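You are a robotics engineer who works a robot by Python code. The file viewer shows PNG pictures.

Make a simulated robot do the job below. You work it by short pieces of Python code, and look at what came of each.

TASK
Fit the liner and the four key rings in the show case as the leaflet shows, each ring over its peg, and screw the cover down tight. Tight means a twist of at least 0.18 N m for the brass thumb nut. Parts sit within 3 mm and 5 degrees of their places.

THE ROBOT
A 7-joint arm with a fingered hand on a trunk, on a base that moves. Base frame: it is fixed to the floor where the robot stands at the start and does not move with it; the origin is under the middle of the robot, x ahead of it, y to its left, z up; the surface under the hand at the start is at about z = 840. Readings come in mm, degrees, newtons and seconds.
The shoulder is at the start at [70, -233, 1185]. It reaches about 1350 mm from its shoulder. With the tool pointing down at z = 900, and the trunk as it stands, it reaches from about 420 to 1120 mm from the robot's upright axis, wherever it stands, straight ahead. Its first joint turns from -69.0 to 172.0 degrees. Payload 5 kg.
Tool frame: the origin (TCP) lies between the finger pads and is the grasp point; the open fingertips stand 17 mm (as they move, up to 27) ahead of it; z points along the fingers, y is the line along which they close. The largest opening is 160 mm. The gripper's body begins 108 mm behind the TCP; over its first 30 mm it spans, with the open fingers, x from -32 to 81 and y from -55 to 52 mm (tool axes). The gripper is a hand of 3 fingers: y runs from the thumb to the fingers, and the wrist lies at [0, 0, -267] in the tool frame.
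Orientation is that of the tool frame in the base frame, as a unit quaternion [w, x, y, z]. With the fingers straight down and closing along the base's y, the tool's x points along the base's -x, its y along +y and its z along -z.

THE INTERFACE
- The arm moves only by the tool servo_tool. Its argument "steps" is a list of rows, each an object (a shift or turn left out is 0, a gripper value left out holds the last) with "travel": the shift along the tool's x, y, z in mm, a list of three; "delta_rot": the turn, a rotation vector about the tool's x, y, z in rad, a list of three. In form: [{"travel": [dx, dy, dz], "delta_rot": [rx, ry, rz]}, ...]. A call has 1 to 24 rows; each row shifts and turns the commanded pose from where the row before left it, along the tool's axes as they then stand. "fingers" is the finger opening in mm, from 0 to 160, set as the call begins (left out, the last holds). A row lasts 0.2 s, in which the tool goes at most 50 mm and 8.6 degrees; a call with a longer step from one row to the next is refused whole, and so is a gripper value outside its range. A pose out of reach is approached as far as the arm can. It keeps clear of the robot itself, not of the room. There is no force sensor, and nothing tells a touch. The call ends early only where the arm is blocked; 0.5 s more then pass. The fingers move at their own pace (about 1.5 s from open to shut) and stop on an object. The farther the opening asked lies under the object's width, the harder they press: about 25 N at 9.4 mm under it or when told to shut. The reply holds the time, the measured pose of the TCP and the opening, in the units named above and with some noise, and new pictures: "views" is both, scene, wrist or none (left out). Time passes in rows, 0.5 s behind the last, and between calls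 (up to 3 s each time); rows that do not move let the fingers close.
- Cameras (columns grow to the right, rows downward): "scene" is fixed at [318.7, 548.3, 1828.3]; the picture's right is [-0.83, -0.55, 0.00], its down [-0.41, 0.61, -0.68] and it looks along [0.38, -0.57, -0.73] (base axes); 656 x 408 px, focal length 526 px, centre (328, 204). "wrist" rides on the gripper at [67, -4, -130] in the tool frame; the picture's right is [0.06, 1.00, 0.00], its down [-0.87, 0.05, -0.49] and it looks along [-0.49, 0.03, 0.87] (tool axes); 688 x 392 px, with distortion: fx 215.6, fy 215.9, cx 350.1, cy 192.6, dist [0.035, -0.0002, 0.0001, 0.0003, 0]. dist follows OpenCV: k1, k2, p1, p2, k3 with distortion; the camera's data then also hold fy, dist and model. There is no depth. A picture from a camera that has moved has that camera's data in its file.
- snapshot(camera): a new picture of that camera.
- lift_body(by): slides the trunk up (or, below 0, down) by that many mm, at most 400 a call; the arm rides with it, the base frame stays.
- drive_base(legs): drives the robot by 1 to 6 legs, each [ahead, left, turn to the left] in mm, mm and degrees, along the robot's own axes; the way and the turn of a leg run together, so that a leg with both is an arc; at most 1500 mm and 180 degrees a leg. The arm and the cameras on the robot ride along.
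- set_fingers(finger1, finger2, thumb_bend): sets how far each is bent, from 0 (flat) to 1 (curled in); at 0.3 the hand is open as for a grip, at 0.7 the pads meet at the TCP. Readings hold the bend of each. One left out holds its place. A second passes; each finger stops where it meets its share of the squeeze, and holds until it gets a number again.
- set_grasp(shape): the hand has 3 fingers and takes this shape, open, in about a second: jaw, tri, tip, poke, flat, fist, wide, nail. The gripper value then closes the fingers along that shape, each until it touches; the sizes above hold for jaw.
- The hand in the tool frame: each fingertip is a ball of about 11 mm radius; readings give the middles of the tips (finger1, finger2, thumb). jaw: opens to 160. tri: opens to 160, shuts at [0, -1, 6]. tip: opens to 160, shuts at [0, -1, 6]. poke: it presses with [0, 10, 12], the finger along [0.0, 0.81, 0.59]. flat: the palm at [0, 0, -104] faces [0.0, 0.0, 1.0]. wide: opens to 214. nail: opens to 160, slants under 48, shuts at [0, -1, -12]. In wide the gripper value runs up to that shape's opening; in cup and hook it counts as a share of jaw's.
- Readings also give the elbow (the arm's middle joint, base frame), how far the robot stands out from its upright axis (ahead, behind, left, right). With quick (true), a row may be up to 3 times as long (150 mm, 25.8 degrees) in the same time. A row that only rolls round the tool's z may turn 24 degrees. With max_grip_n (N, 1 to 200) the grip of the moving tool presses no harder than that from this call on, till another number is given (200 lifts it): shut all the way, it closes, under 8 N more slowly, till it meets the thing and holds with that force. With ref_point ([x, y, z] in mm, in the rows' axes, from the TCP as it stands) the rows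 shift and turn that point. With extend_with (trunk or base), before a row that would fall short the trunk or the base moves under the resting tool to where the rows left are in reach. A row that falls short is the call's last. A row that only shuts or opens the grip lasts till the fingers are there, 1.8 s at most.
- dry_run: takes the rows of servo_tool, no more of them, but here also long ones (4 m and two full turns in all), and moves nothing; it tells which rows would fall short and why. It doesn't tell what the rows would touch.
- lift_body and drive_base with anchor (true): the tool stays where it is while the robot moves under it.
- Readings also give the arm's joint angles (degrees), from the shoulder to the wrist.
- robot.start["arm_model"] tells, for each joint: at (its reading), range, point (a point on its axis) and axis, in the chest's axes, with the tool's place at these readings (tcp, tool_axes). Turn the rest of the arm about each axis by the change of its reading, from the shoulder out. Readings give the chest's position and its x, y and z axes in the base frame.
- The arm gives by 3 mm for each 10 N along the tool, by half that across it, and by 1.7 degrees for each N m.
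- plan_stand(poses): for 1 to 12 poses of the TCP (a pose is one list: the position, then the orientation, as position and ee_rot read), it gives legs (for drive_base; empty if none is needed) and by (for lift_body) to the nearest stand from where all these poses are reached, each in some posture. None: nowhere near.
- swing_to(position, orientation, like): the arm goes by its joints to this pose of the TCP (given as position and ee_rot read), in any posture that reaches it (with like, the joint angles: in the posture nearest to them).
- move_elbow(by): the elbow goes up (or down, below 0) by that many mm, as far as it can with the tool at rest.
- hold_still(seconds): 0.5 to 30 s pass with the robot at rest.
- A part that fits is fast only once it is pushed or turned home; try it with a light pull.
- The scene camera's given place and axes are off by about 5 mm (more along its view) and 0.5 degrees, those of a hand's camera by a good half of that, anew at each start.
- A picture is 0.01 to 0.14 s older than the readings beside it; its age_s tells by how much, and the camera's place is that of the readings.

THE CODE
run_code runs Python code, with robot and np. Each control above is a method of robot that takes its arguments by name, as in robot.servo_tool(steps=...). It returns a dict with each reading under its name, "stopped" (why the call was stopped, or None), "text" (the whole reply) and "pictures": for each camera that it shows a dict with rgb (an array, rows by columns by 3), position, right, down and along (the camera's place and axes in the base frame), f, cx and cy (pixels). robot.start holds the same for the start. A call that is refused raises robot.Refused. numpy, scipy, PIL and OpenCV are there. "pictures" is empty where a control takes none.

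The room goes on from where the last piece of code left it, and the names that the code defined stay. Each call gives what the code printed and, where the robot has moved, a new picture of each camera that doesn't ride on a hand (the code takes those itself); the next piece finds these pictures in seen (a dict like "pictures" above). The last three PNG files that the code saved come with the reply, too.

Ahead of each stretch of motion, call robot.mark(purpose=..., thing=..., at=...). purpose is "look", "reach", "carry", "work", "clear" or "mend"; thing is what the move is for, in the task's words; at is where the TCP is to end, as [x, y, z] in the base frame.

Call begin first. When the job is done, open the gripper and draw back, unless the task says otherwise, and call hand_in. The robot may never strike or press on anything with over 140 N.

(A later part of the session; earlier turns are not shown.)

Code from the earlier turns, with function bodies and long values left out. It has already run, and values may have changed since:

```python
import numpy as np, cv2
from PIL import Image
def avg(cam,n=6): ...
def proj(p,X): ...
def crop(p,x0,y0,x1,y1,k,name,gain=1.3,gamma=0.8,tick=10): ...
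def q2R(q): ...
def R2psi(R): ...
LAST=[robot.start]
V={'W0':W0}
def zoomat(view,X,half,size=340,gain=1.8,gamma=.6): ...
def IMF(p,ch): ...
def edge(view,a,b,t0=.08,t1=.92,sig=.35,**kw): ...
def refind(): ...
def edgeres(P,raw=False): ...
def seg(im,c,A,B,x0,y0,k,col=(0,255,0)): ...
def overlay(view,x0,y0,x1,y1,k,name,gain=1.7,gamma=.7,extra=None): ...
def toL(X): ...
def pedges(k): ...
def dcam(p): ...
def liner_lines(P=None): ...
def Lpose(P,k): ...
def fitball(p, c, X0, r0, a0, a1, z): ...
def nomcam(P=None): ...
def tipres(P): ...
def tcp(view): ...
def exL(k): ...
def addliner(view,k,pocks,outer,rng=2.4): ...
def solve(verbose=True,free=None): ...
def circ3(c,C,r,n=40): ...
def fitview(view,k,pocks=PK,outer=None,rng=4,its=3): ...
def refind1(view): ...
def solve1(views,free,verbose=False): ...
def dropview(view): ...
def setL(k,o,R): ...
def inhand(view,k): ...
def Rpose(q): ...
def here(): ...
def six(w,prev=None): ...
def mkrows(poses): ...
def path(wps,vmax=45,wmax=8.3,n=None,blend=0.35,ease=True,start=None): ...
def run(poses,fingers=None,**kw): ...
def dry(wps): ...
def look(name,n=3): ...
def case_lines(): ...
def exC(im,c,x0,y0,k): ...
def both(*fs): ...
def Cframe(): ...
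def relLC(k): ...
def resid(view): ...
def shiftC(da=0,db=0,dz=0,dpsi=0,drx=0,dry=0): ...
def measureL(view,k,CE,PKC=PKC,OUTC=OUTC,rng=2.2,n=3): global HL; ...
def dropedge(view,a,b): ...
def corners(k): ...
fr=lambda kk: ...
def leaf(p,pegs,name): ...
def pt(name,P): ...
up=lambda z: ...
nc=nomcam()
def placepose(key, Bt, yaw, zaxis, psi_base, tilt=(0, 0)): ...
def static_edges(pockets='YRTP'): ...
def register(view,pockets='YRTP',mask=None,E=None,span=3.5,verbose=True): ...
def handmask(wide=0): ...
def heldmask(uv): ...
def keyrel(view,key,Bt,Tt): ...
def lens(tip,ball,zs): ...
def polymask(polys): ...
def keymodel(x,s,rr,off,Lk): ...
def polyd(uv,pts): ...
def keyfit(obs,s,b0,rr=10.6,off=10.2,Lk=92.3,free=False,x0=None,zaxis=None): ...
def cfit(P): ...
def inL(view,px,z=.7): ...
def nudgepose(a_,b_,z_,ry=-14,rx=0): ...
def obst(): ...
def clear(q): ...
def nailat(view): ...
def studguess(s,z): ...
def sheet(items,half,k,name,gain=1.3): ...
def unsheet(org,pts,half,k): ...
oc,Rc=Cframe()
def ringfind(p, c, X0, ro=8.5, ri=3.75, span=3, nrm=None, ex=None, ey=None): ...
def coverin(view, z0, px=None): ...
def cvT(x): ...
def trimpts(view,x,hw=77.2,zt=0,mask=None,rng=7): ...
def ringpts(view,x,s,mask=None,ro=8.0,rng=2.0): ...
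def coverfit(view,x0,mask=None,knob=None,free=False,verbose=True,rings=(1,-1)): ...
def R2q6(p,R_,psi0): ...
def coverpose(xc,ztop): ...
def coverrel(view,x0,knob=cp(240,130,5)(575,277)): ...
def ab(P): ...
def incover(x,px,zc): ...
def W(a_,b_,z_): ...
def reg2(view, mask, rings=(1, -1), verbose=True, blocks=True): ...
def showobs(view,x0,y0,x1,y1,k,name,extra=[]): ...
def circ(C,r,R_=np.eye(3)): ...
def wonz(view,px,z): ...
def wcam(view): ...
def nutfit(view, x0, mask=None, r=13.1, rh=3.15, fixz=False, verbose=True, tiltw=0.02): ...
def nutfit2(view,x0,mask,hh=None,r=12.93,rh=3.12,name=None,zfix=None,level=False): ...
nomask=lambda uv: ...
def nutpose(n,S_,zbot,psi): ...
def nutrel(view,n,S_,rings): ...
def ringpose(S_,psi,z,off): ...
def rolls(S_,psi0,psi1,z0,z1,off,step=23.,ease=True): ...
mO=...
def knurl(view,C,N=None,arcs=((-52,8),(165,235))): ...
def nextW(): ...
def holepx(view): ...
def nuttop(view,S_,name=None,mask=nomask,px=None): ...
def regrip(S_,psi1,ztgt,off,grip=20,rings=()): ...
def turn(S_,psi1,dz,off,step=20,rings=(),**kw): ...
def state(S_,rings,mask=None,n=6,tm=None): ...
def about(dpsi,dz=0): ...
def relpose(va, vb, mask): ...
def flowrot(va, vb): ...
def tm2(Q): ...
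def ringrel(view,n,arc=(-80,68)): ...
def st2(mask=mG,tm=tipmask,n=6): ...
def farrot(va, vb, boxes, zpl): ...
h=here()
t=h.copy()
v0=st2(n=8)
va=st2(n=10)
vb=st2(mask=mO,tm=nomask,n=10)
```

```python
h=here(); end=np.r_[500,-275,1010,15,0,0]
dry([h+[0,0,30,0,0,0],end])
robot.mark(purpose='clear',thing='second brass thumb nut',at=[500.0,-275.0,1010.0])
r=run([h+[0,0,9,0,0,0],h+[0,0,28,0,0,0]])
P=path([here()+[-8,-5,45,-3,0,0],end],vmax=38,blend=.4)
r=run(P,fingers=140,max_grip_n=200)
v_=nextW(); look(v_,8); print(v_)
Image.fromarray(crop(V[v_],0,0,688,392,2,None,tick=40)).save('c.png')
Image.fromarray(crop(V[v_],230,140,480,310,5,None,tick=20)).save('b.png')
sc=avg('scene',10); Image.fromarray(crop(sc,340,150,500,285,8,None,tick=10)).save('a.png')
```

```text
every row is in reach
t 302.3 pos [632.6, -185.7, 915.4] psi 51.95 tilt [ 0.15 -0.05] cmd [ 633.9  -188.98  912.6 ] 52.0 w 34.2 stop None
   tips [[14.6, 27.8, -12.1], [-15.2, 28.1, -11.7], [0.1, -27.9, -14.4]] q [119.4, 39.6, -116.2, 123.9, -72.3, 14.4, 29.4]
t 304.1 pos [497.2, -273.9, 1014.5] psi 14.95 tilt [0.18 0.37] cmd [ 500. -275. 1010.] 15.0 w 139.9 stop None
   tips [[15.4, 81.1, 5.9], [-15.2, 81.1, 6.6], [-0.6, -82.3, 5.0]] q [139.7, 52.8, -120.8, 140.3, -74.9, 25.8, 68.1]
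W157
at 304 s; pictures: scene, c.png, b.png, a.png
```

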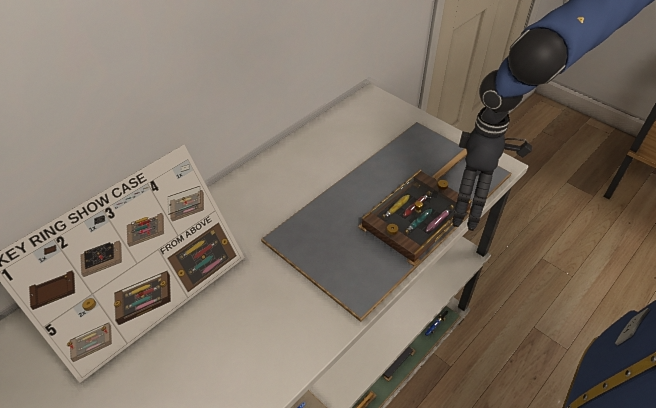

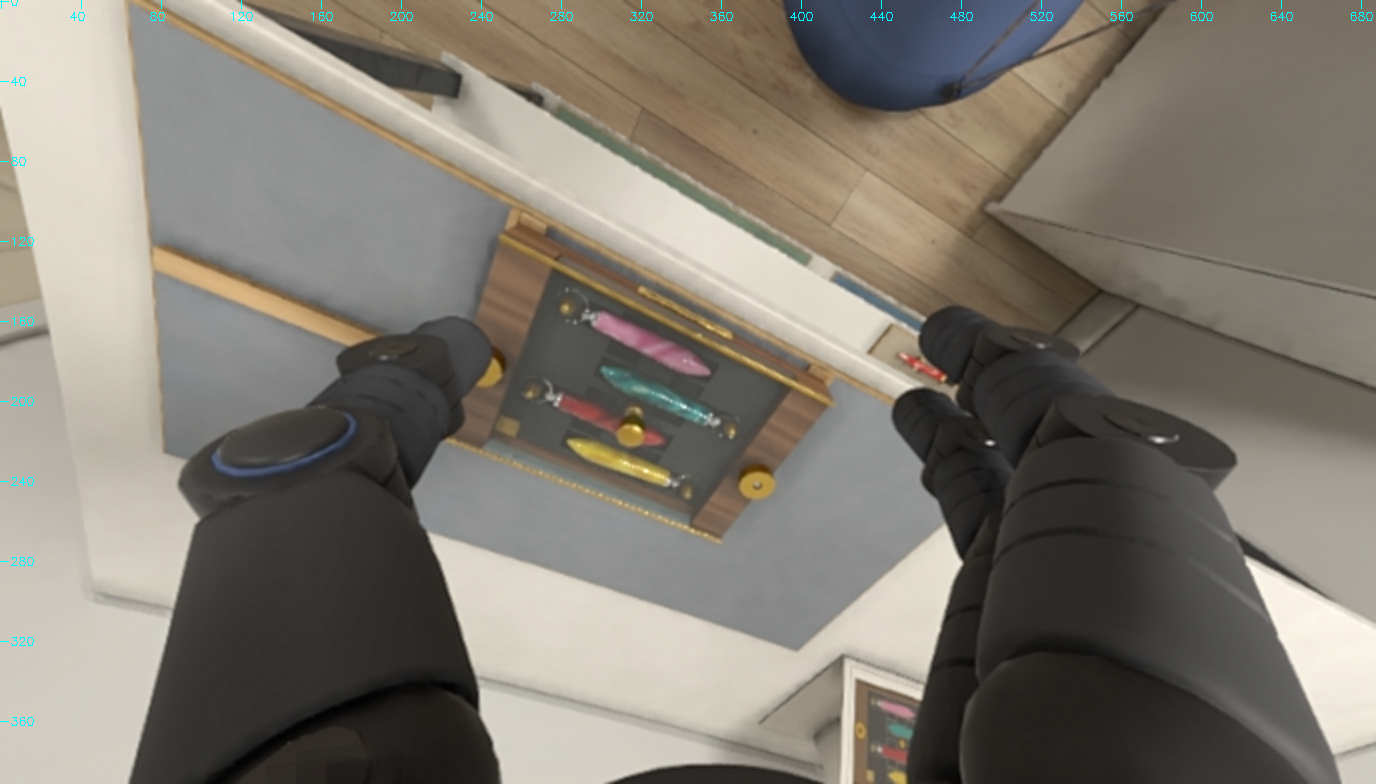

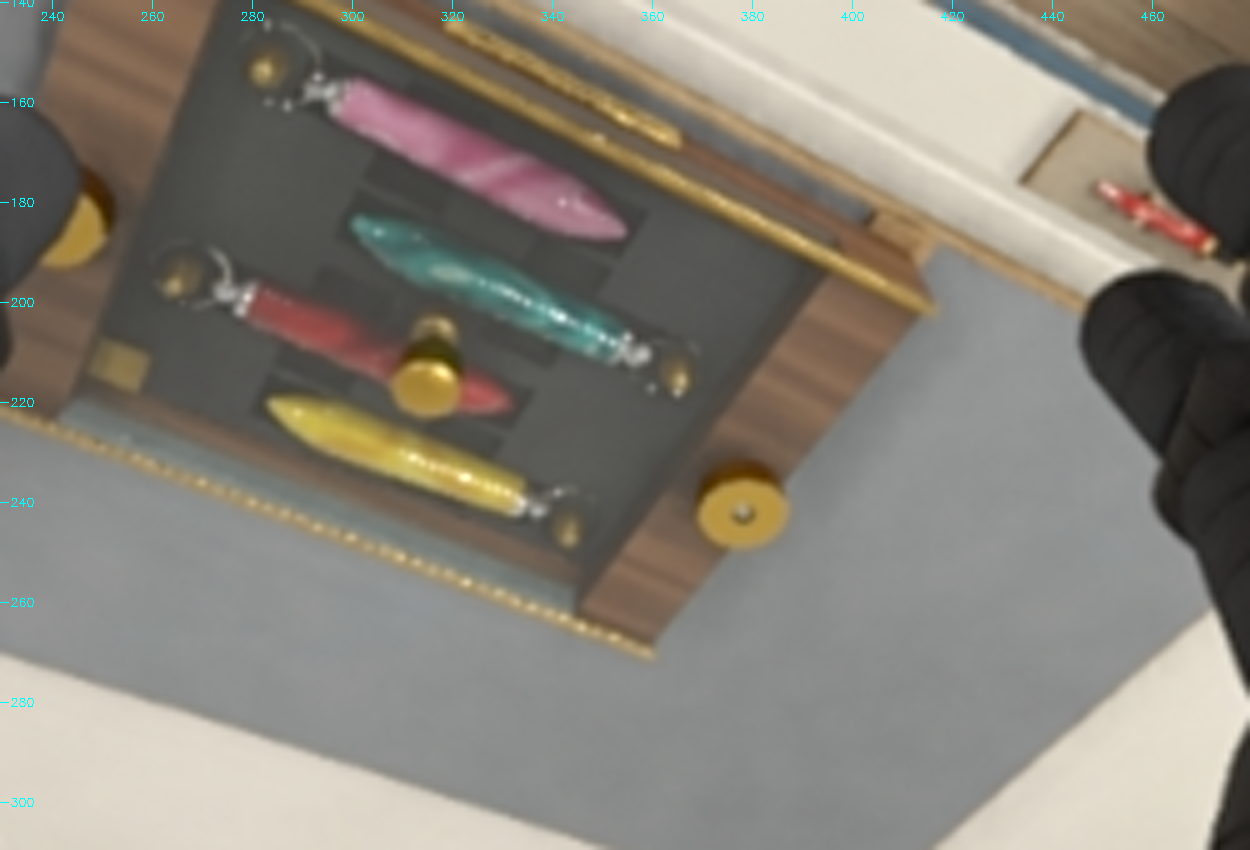

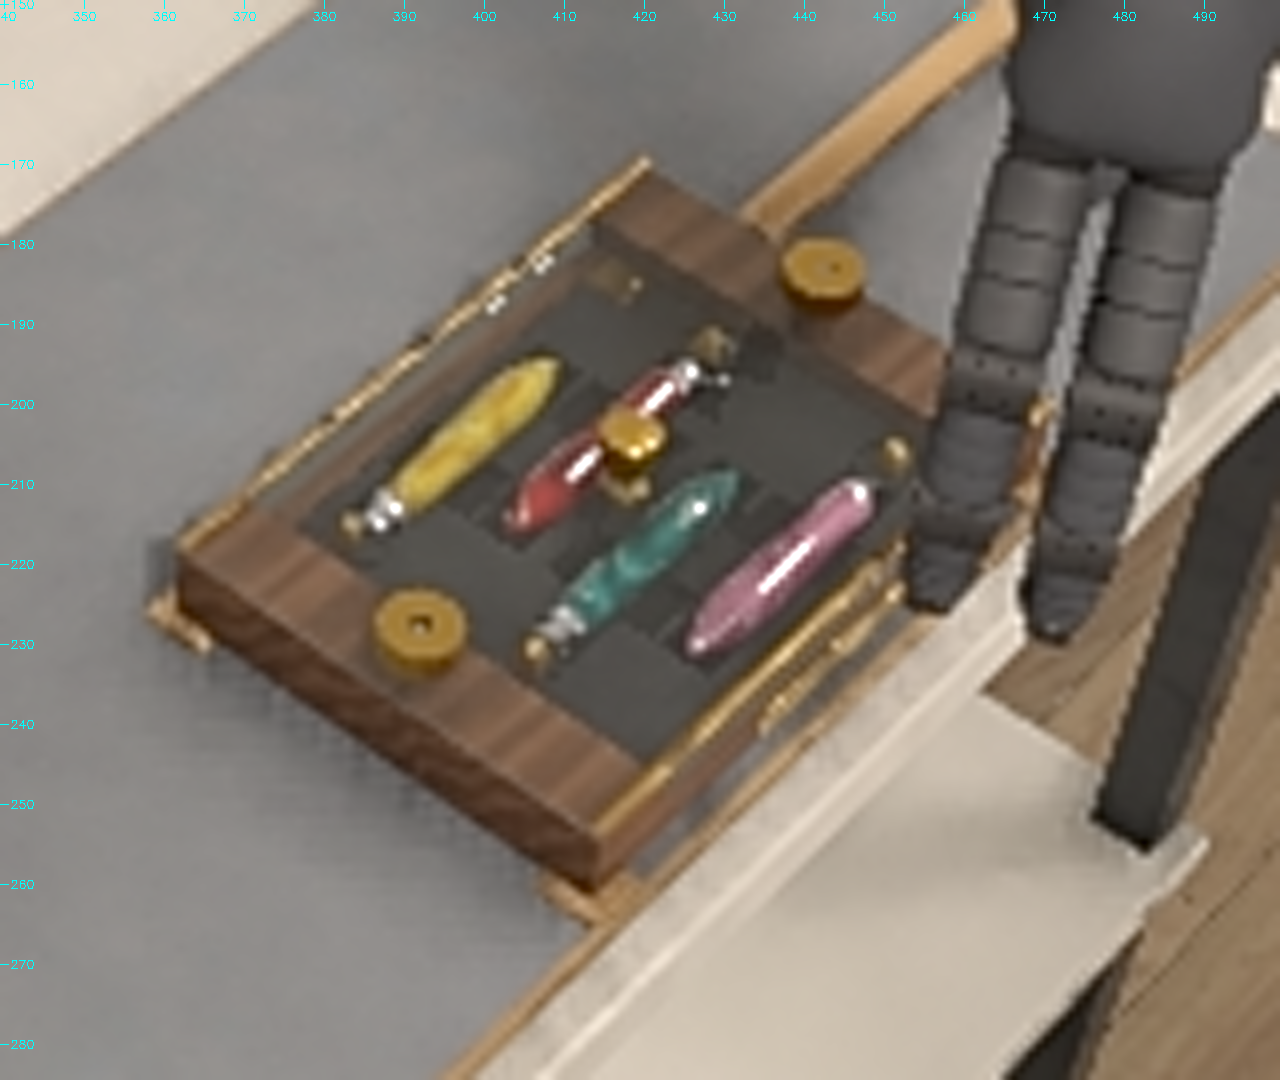

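```python
def rect(view,z,k=5,ext=(125,80)):
    c=wcam(view); A,B=np.meshgrid(np.arange(-ext[0],ext[0],1/k),np.arange(ext[1],-ext[1],-1/k))
    P=np.r_[oc[:2],0]+np.stack([A,B,0*A+z],-1).reshape(-1,3)@Rc.T; p_,R_=V[view]['pose']; Q=proj(nc,(P-p_)@R_).reshape(*A.shape,2).astype(np.float32)
    im=cv2.remap(V[view]['rgb'].astype(np.float32),Q[...,0],Q[...,1],cv2.INTER_CUBIC); return (255*np.clip(im/255*1.4,0,1)**.8).astype(np.uint8)
reg2('W157',lambda Q:np.atleast_2d(Q)[:,0]<250,rings=())
Image.fromarray(np.vstack([rect('W157',868),rect('W153',866)])).save('a.png')
s0=robot.start['pictures']['scene']['rgb']
Image.fromarray(np.vstack([cv2.resize(np.asarray(s0,np.uint8),None,fx=2,fy=2),cv2.resize(np.clip(sc['rgb'],0,255).astype(np.uint8),None,fx=2,fy=2)])).save('b.png')
Image.fromarray(crop(sc,155,210,245,300,10,None,tick=0)).save('c.png')
```

```text
W157 tcp [ 501.34 -275.19 1014.66] ab [   7.74 -112.84 1014.66] off [ 1.34 -0.19  4.66] q [15.18 -0.19 -0.18] sd [0.16 0.36 0.31] n 77 0 73 rms 0.06
at 304 s; pictures: a.png, b.png, c.png
```

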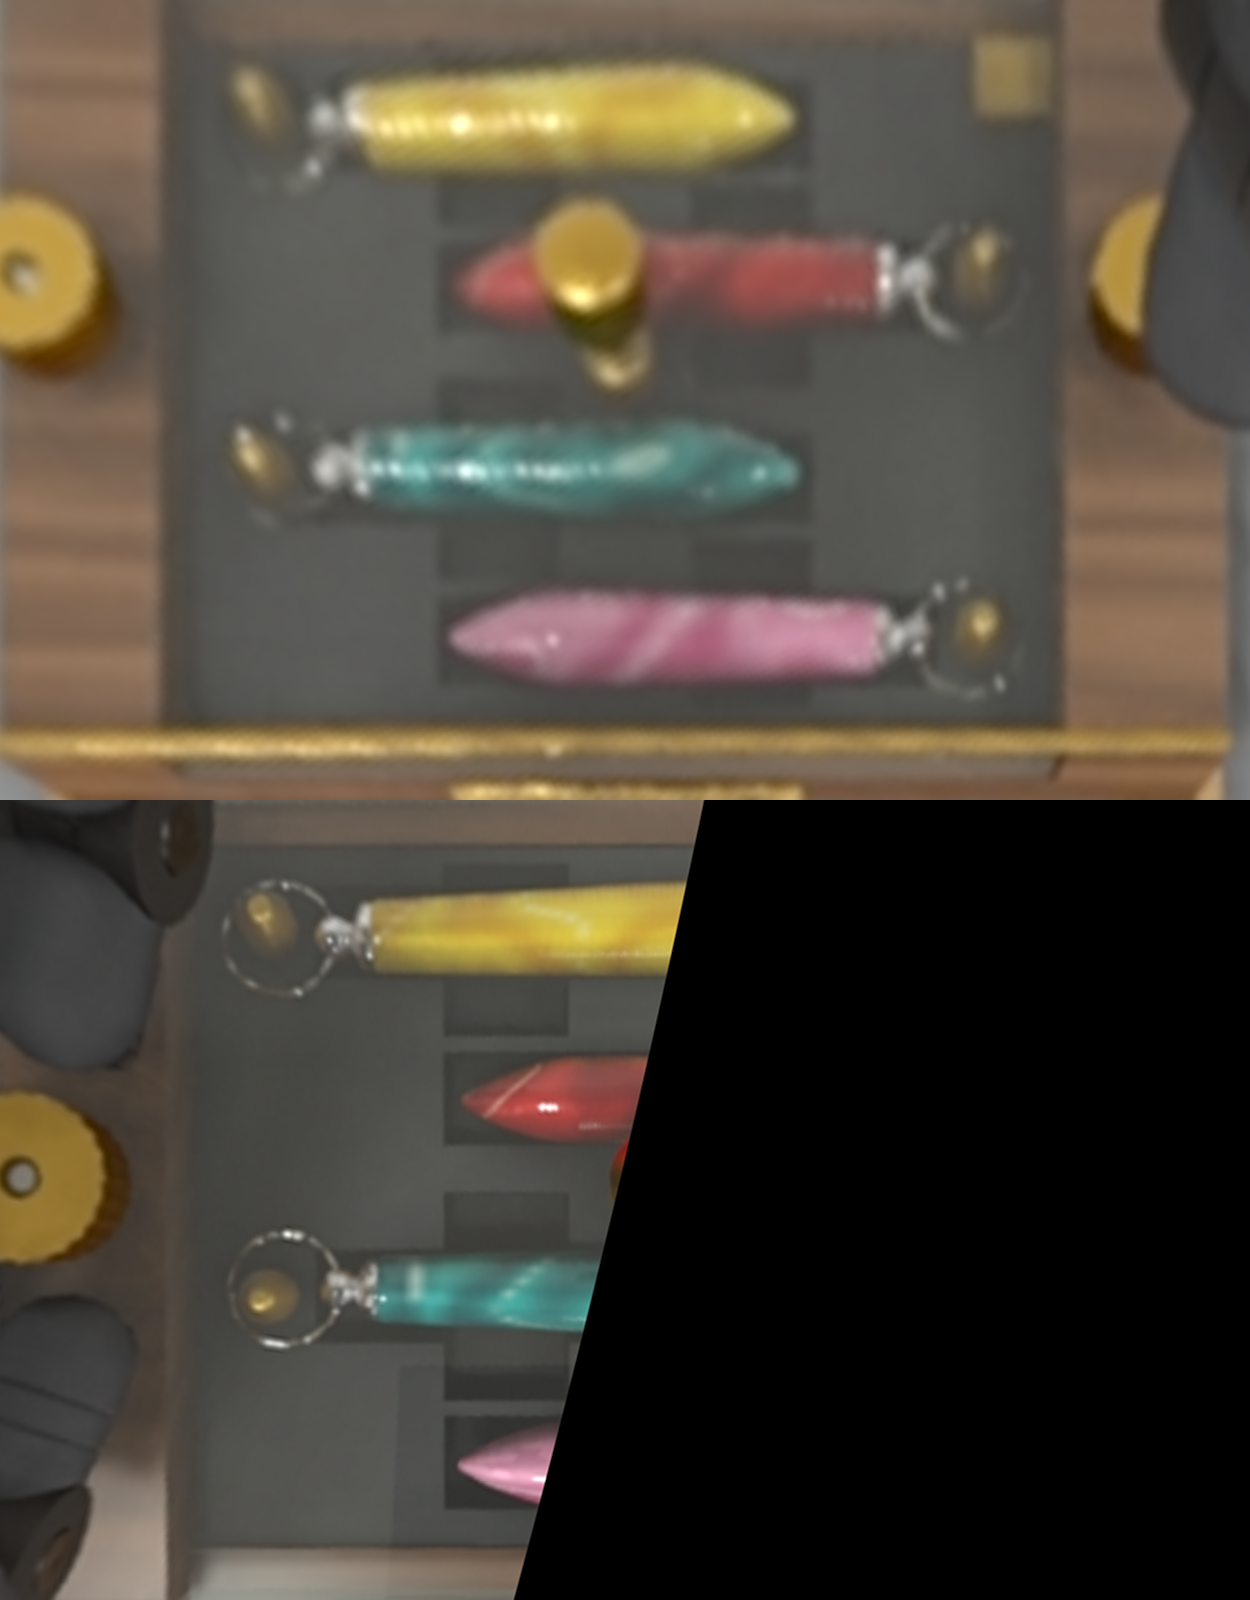

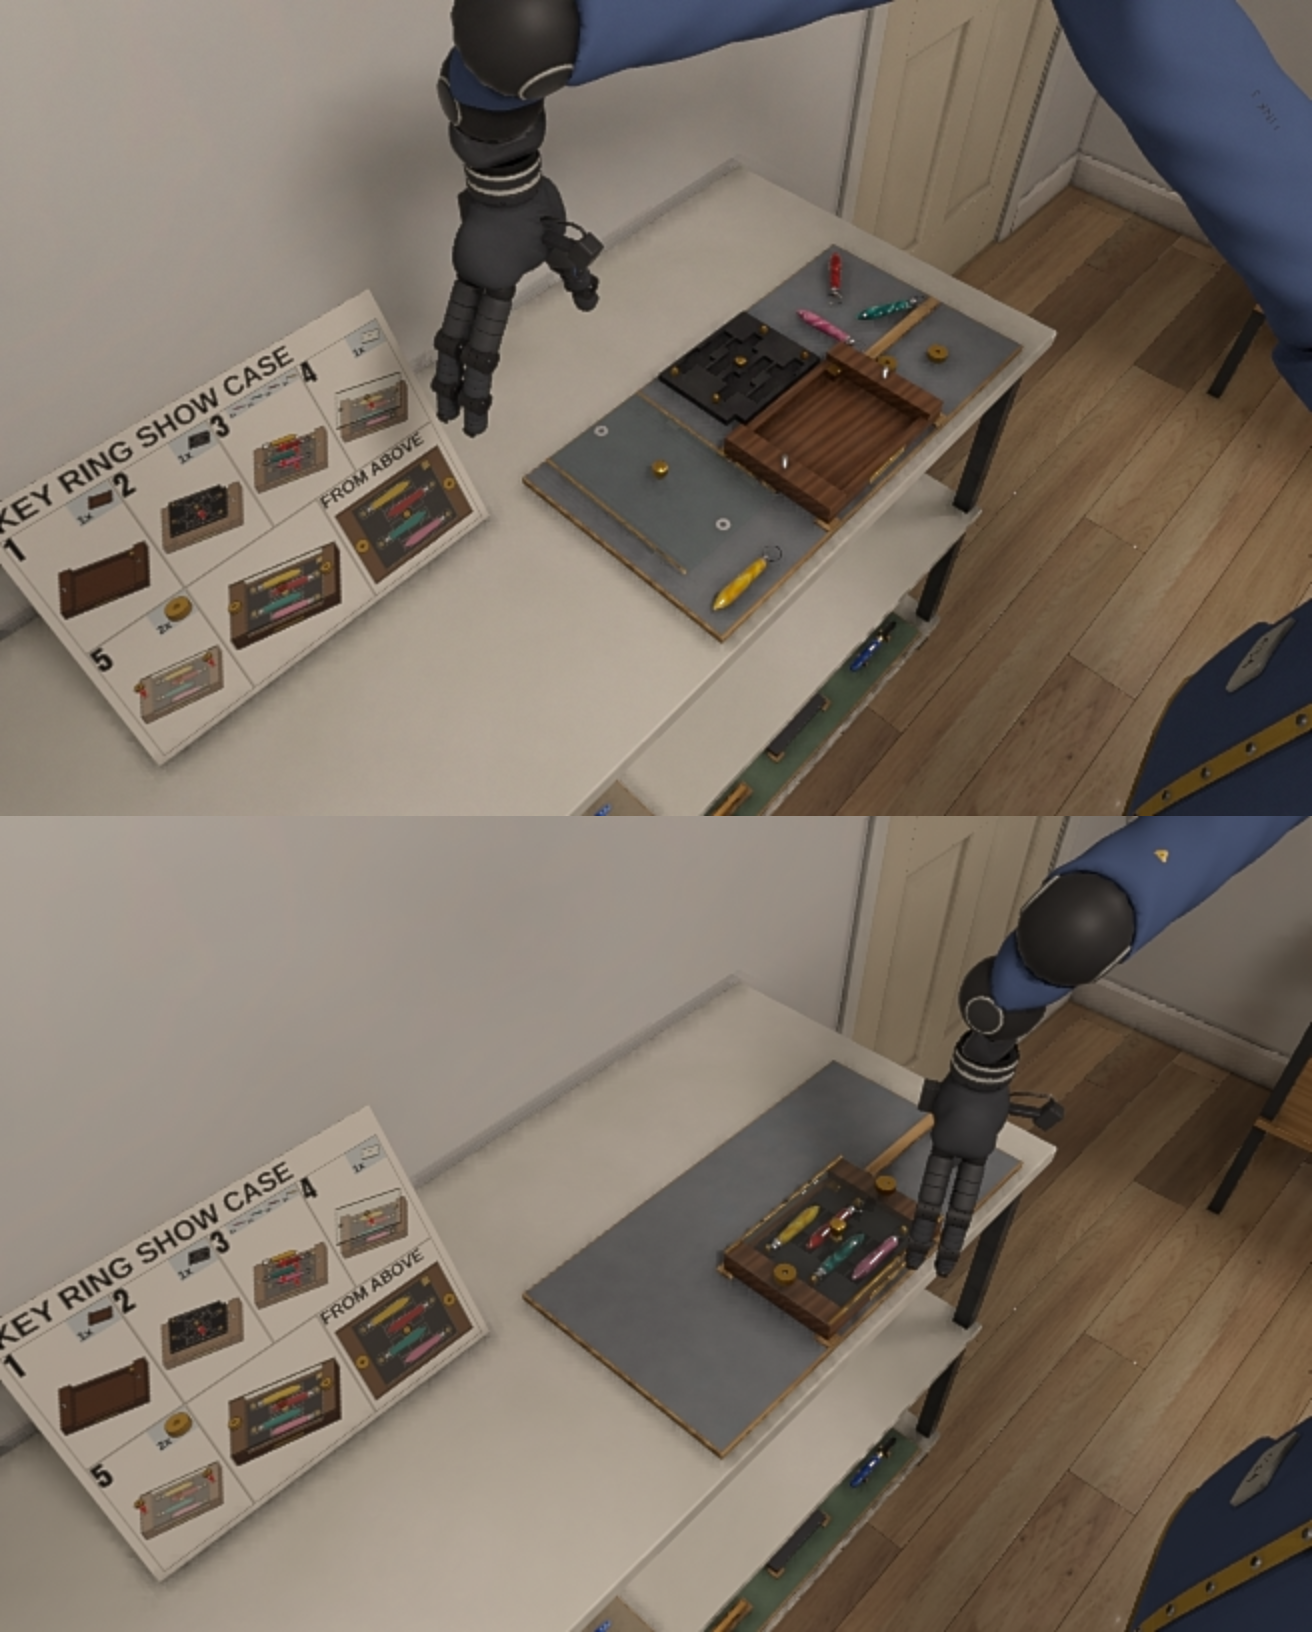

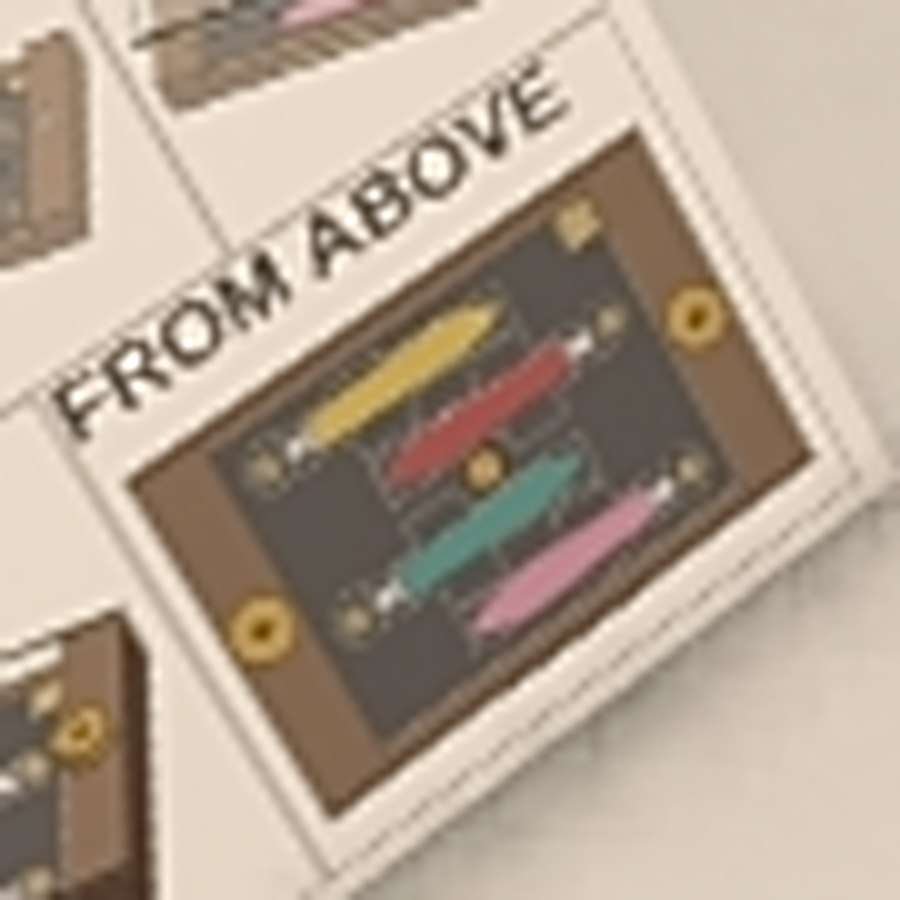

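Request:
hand_in()

```text
Handed in.
```

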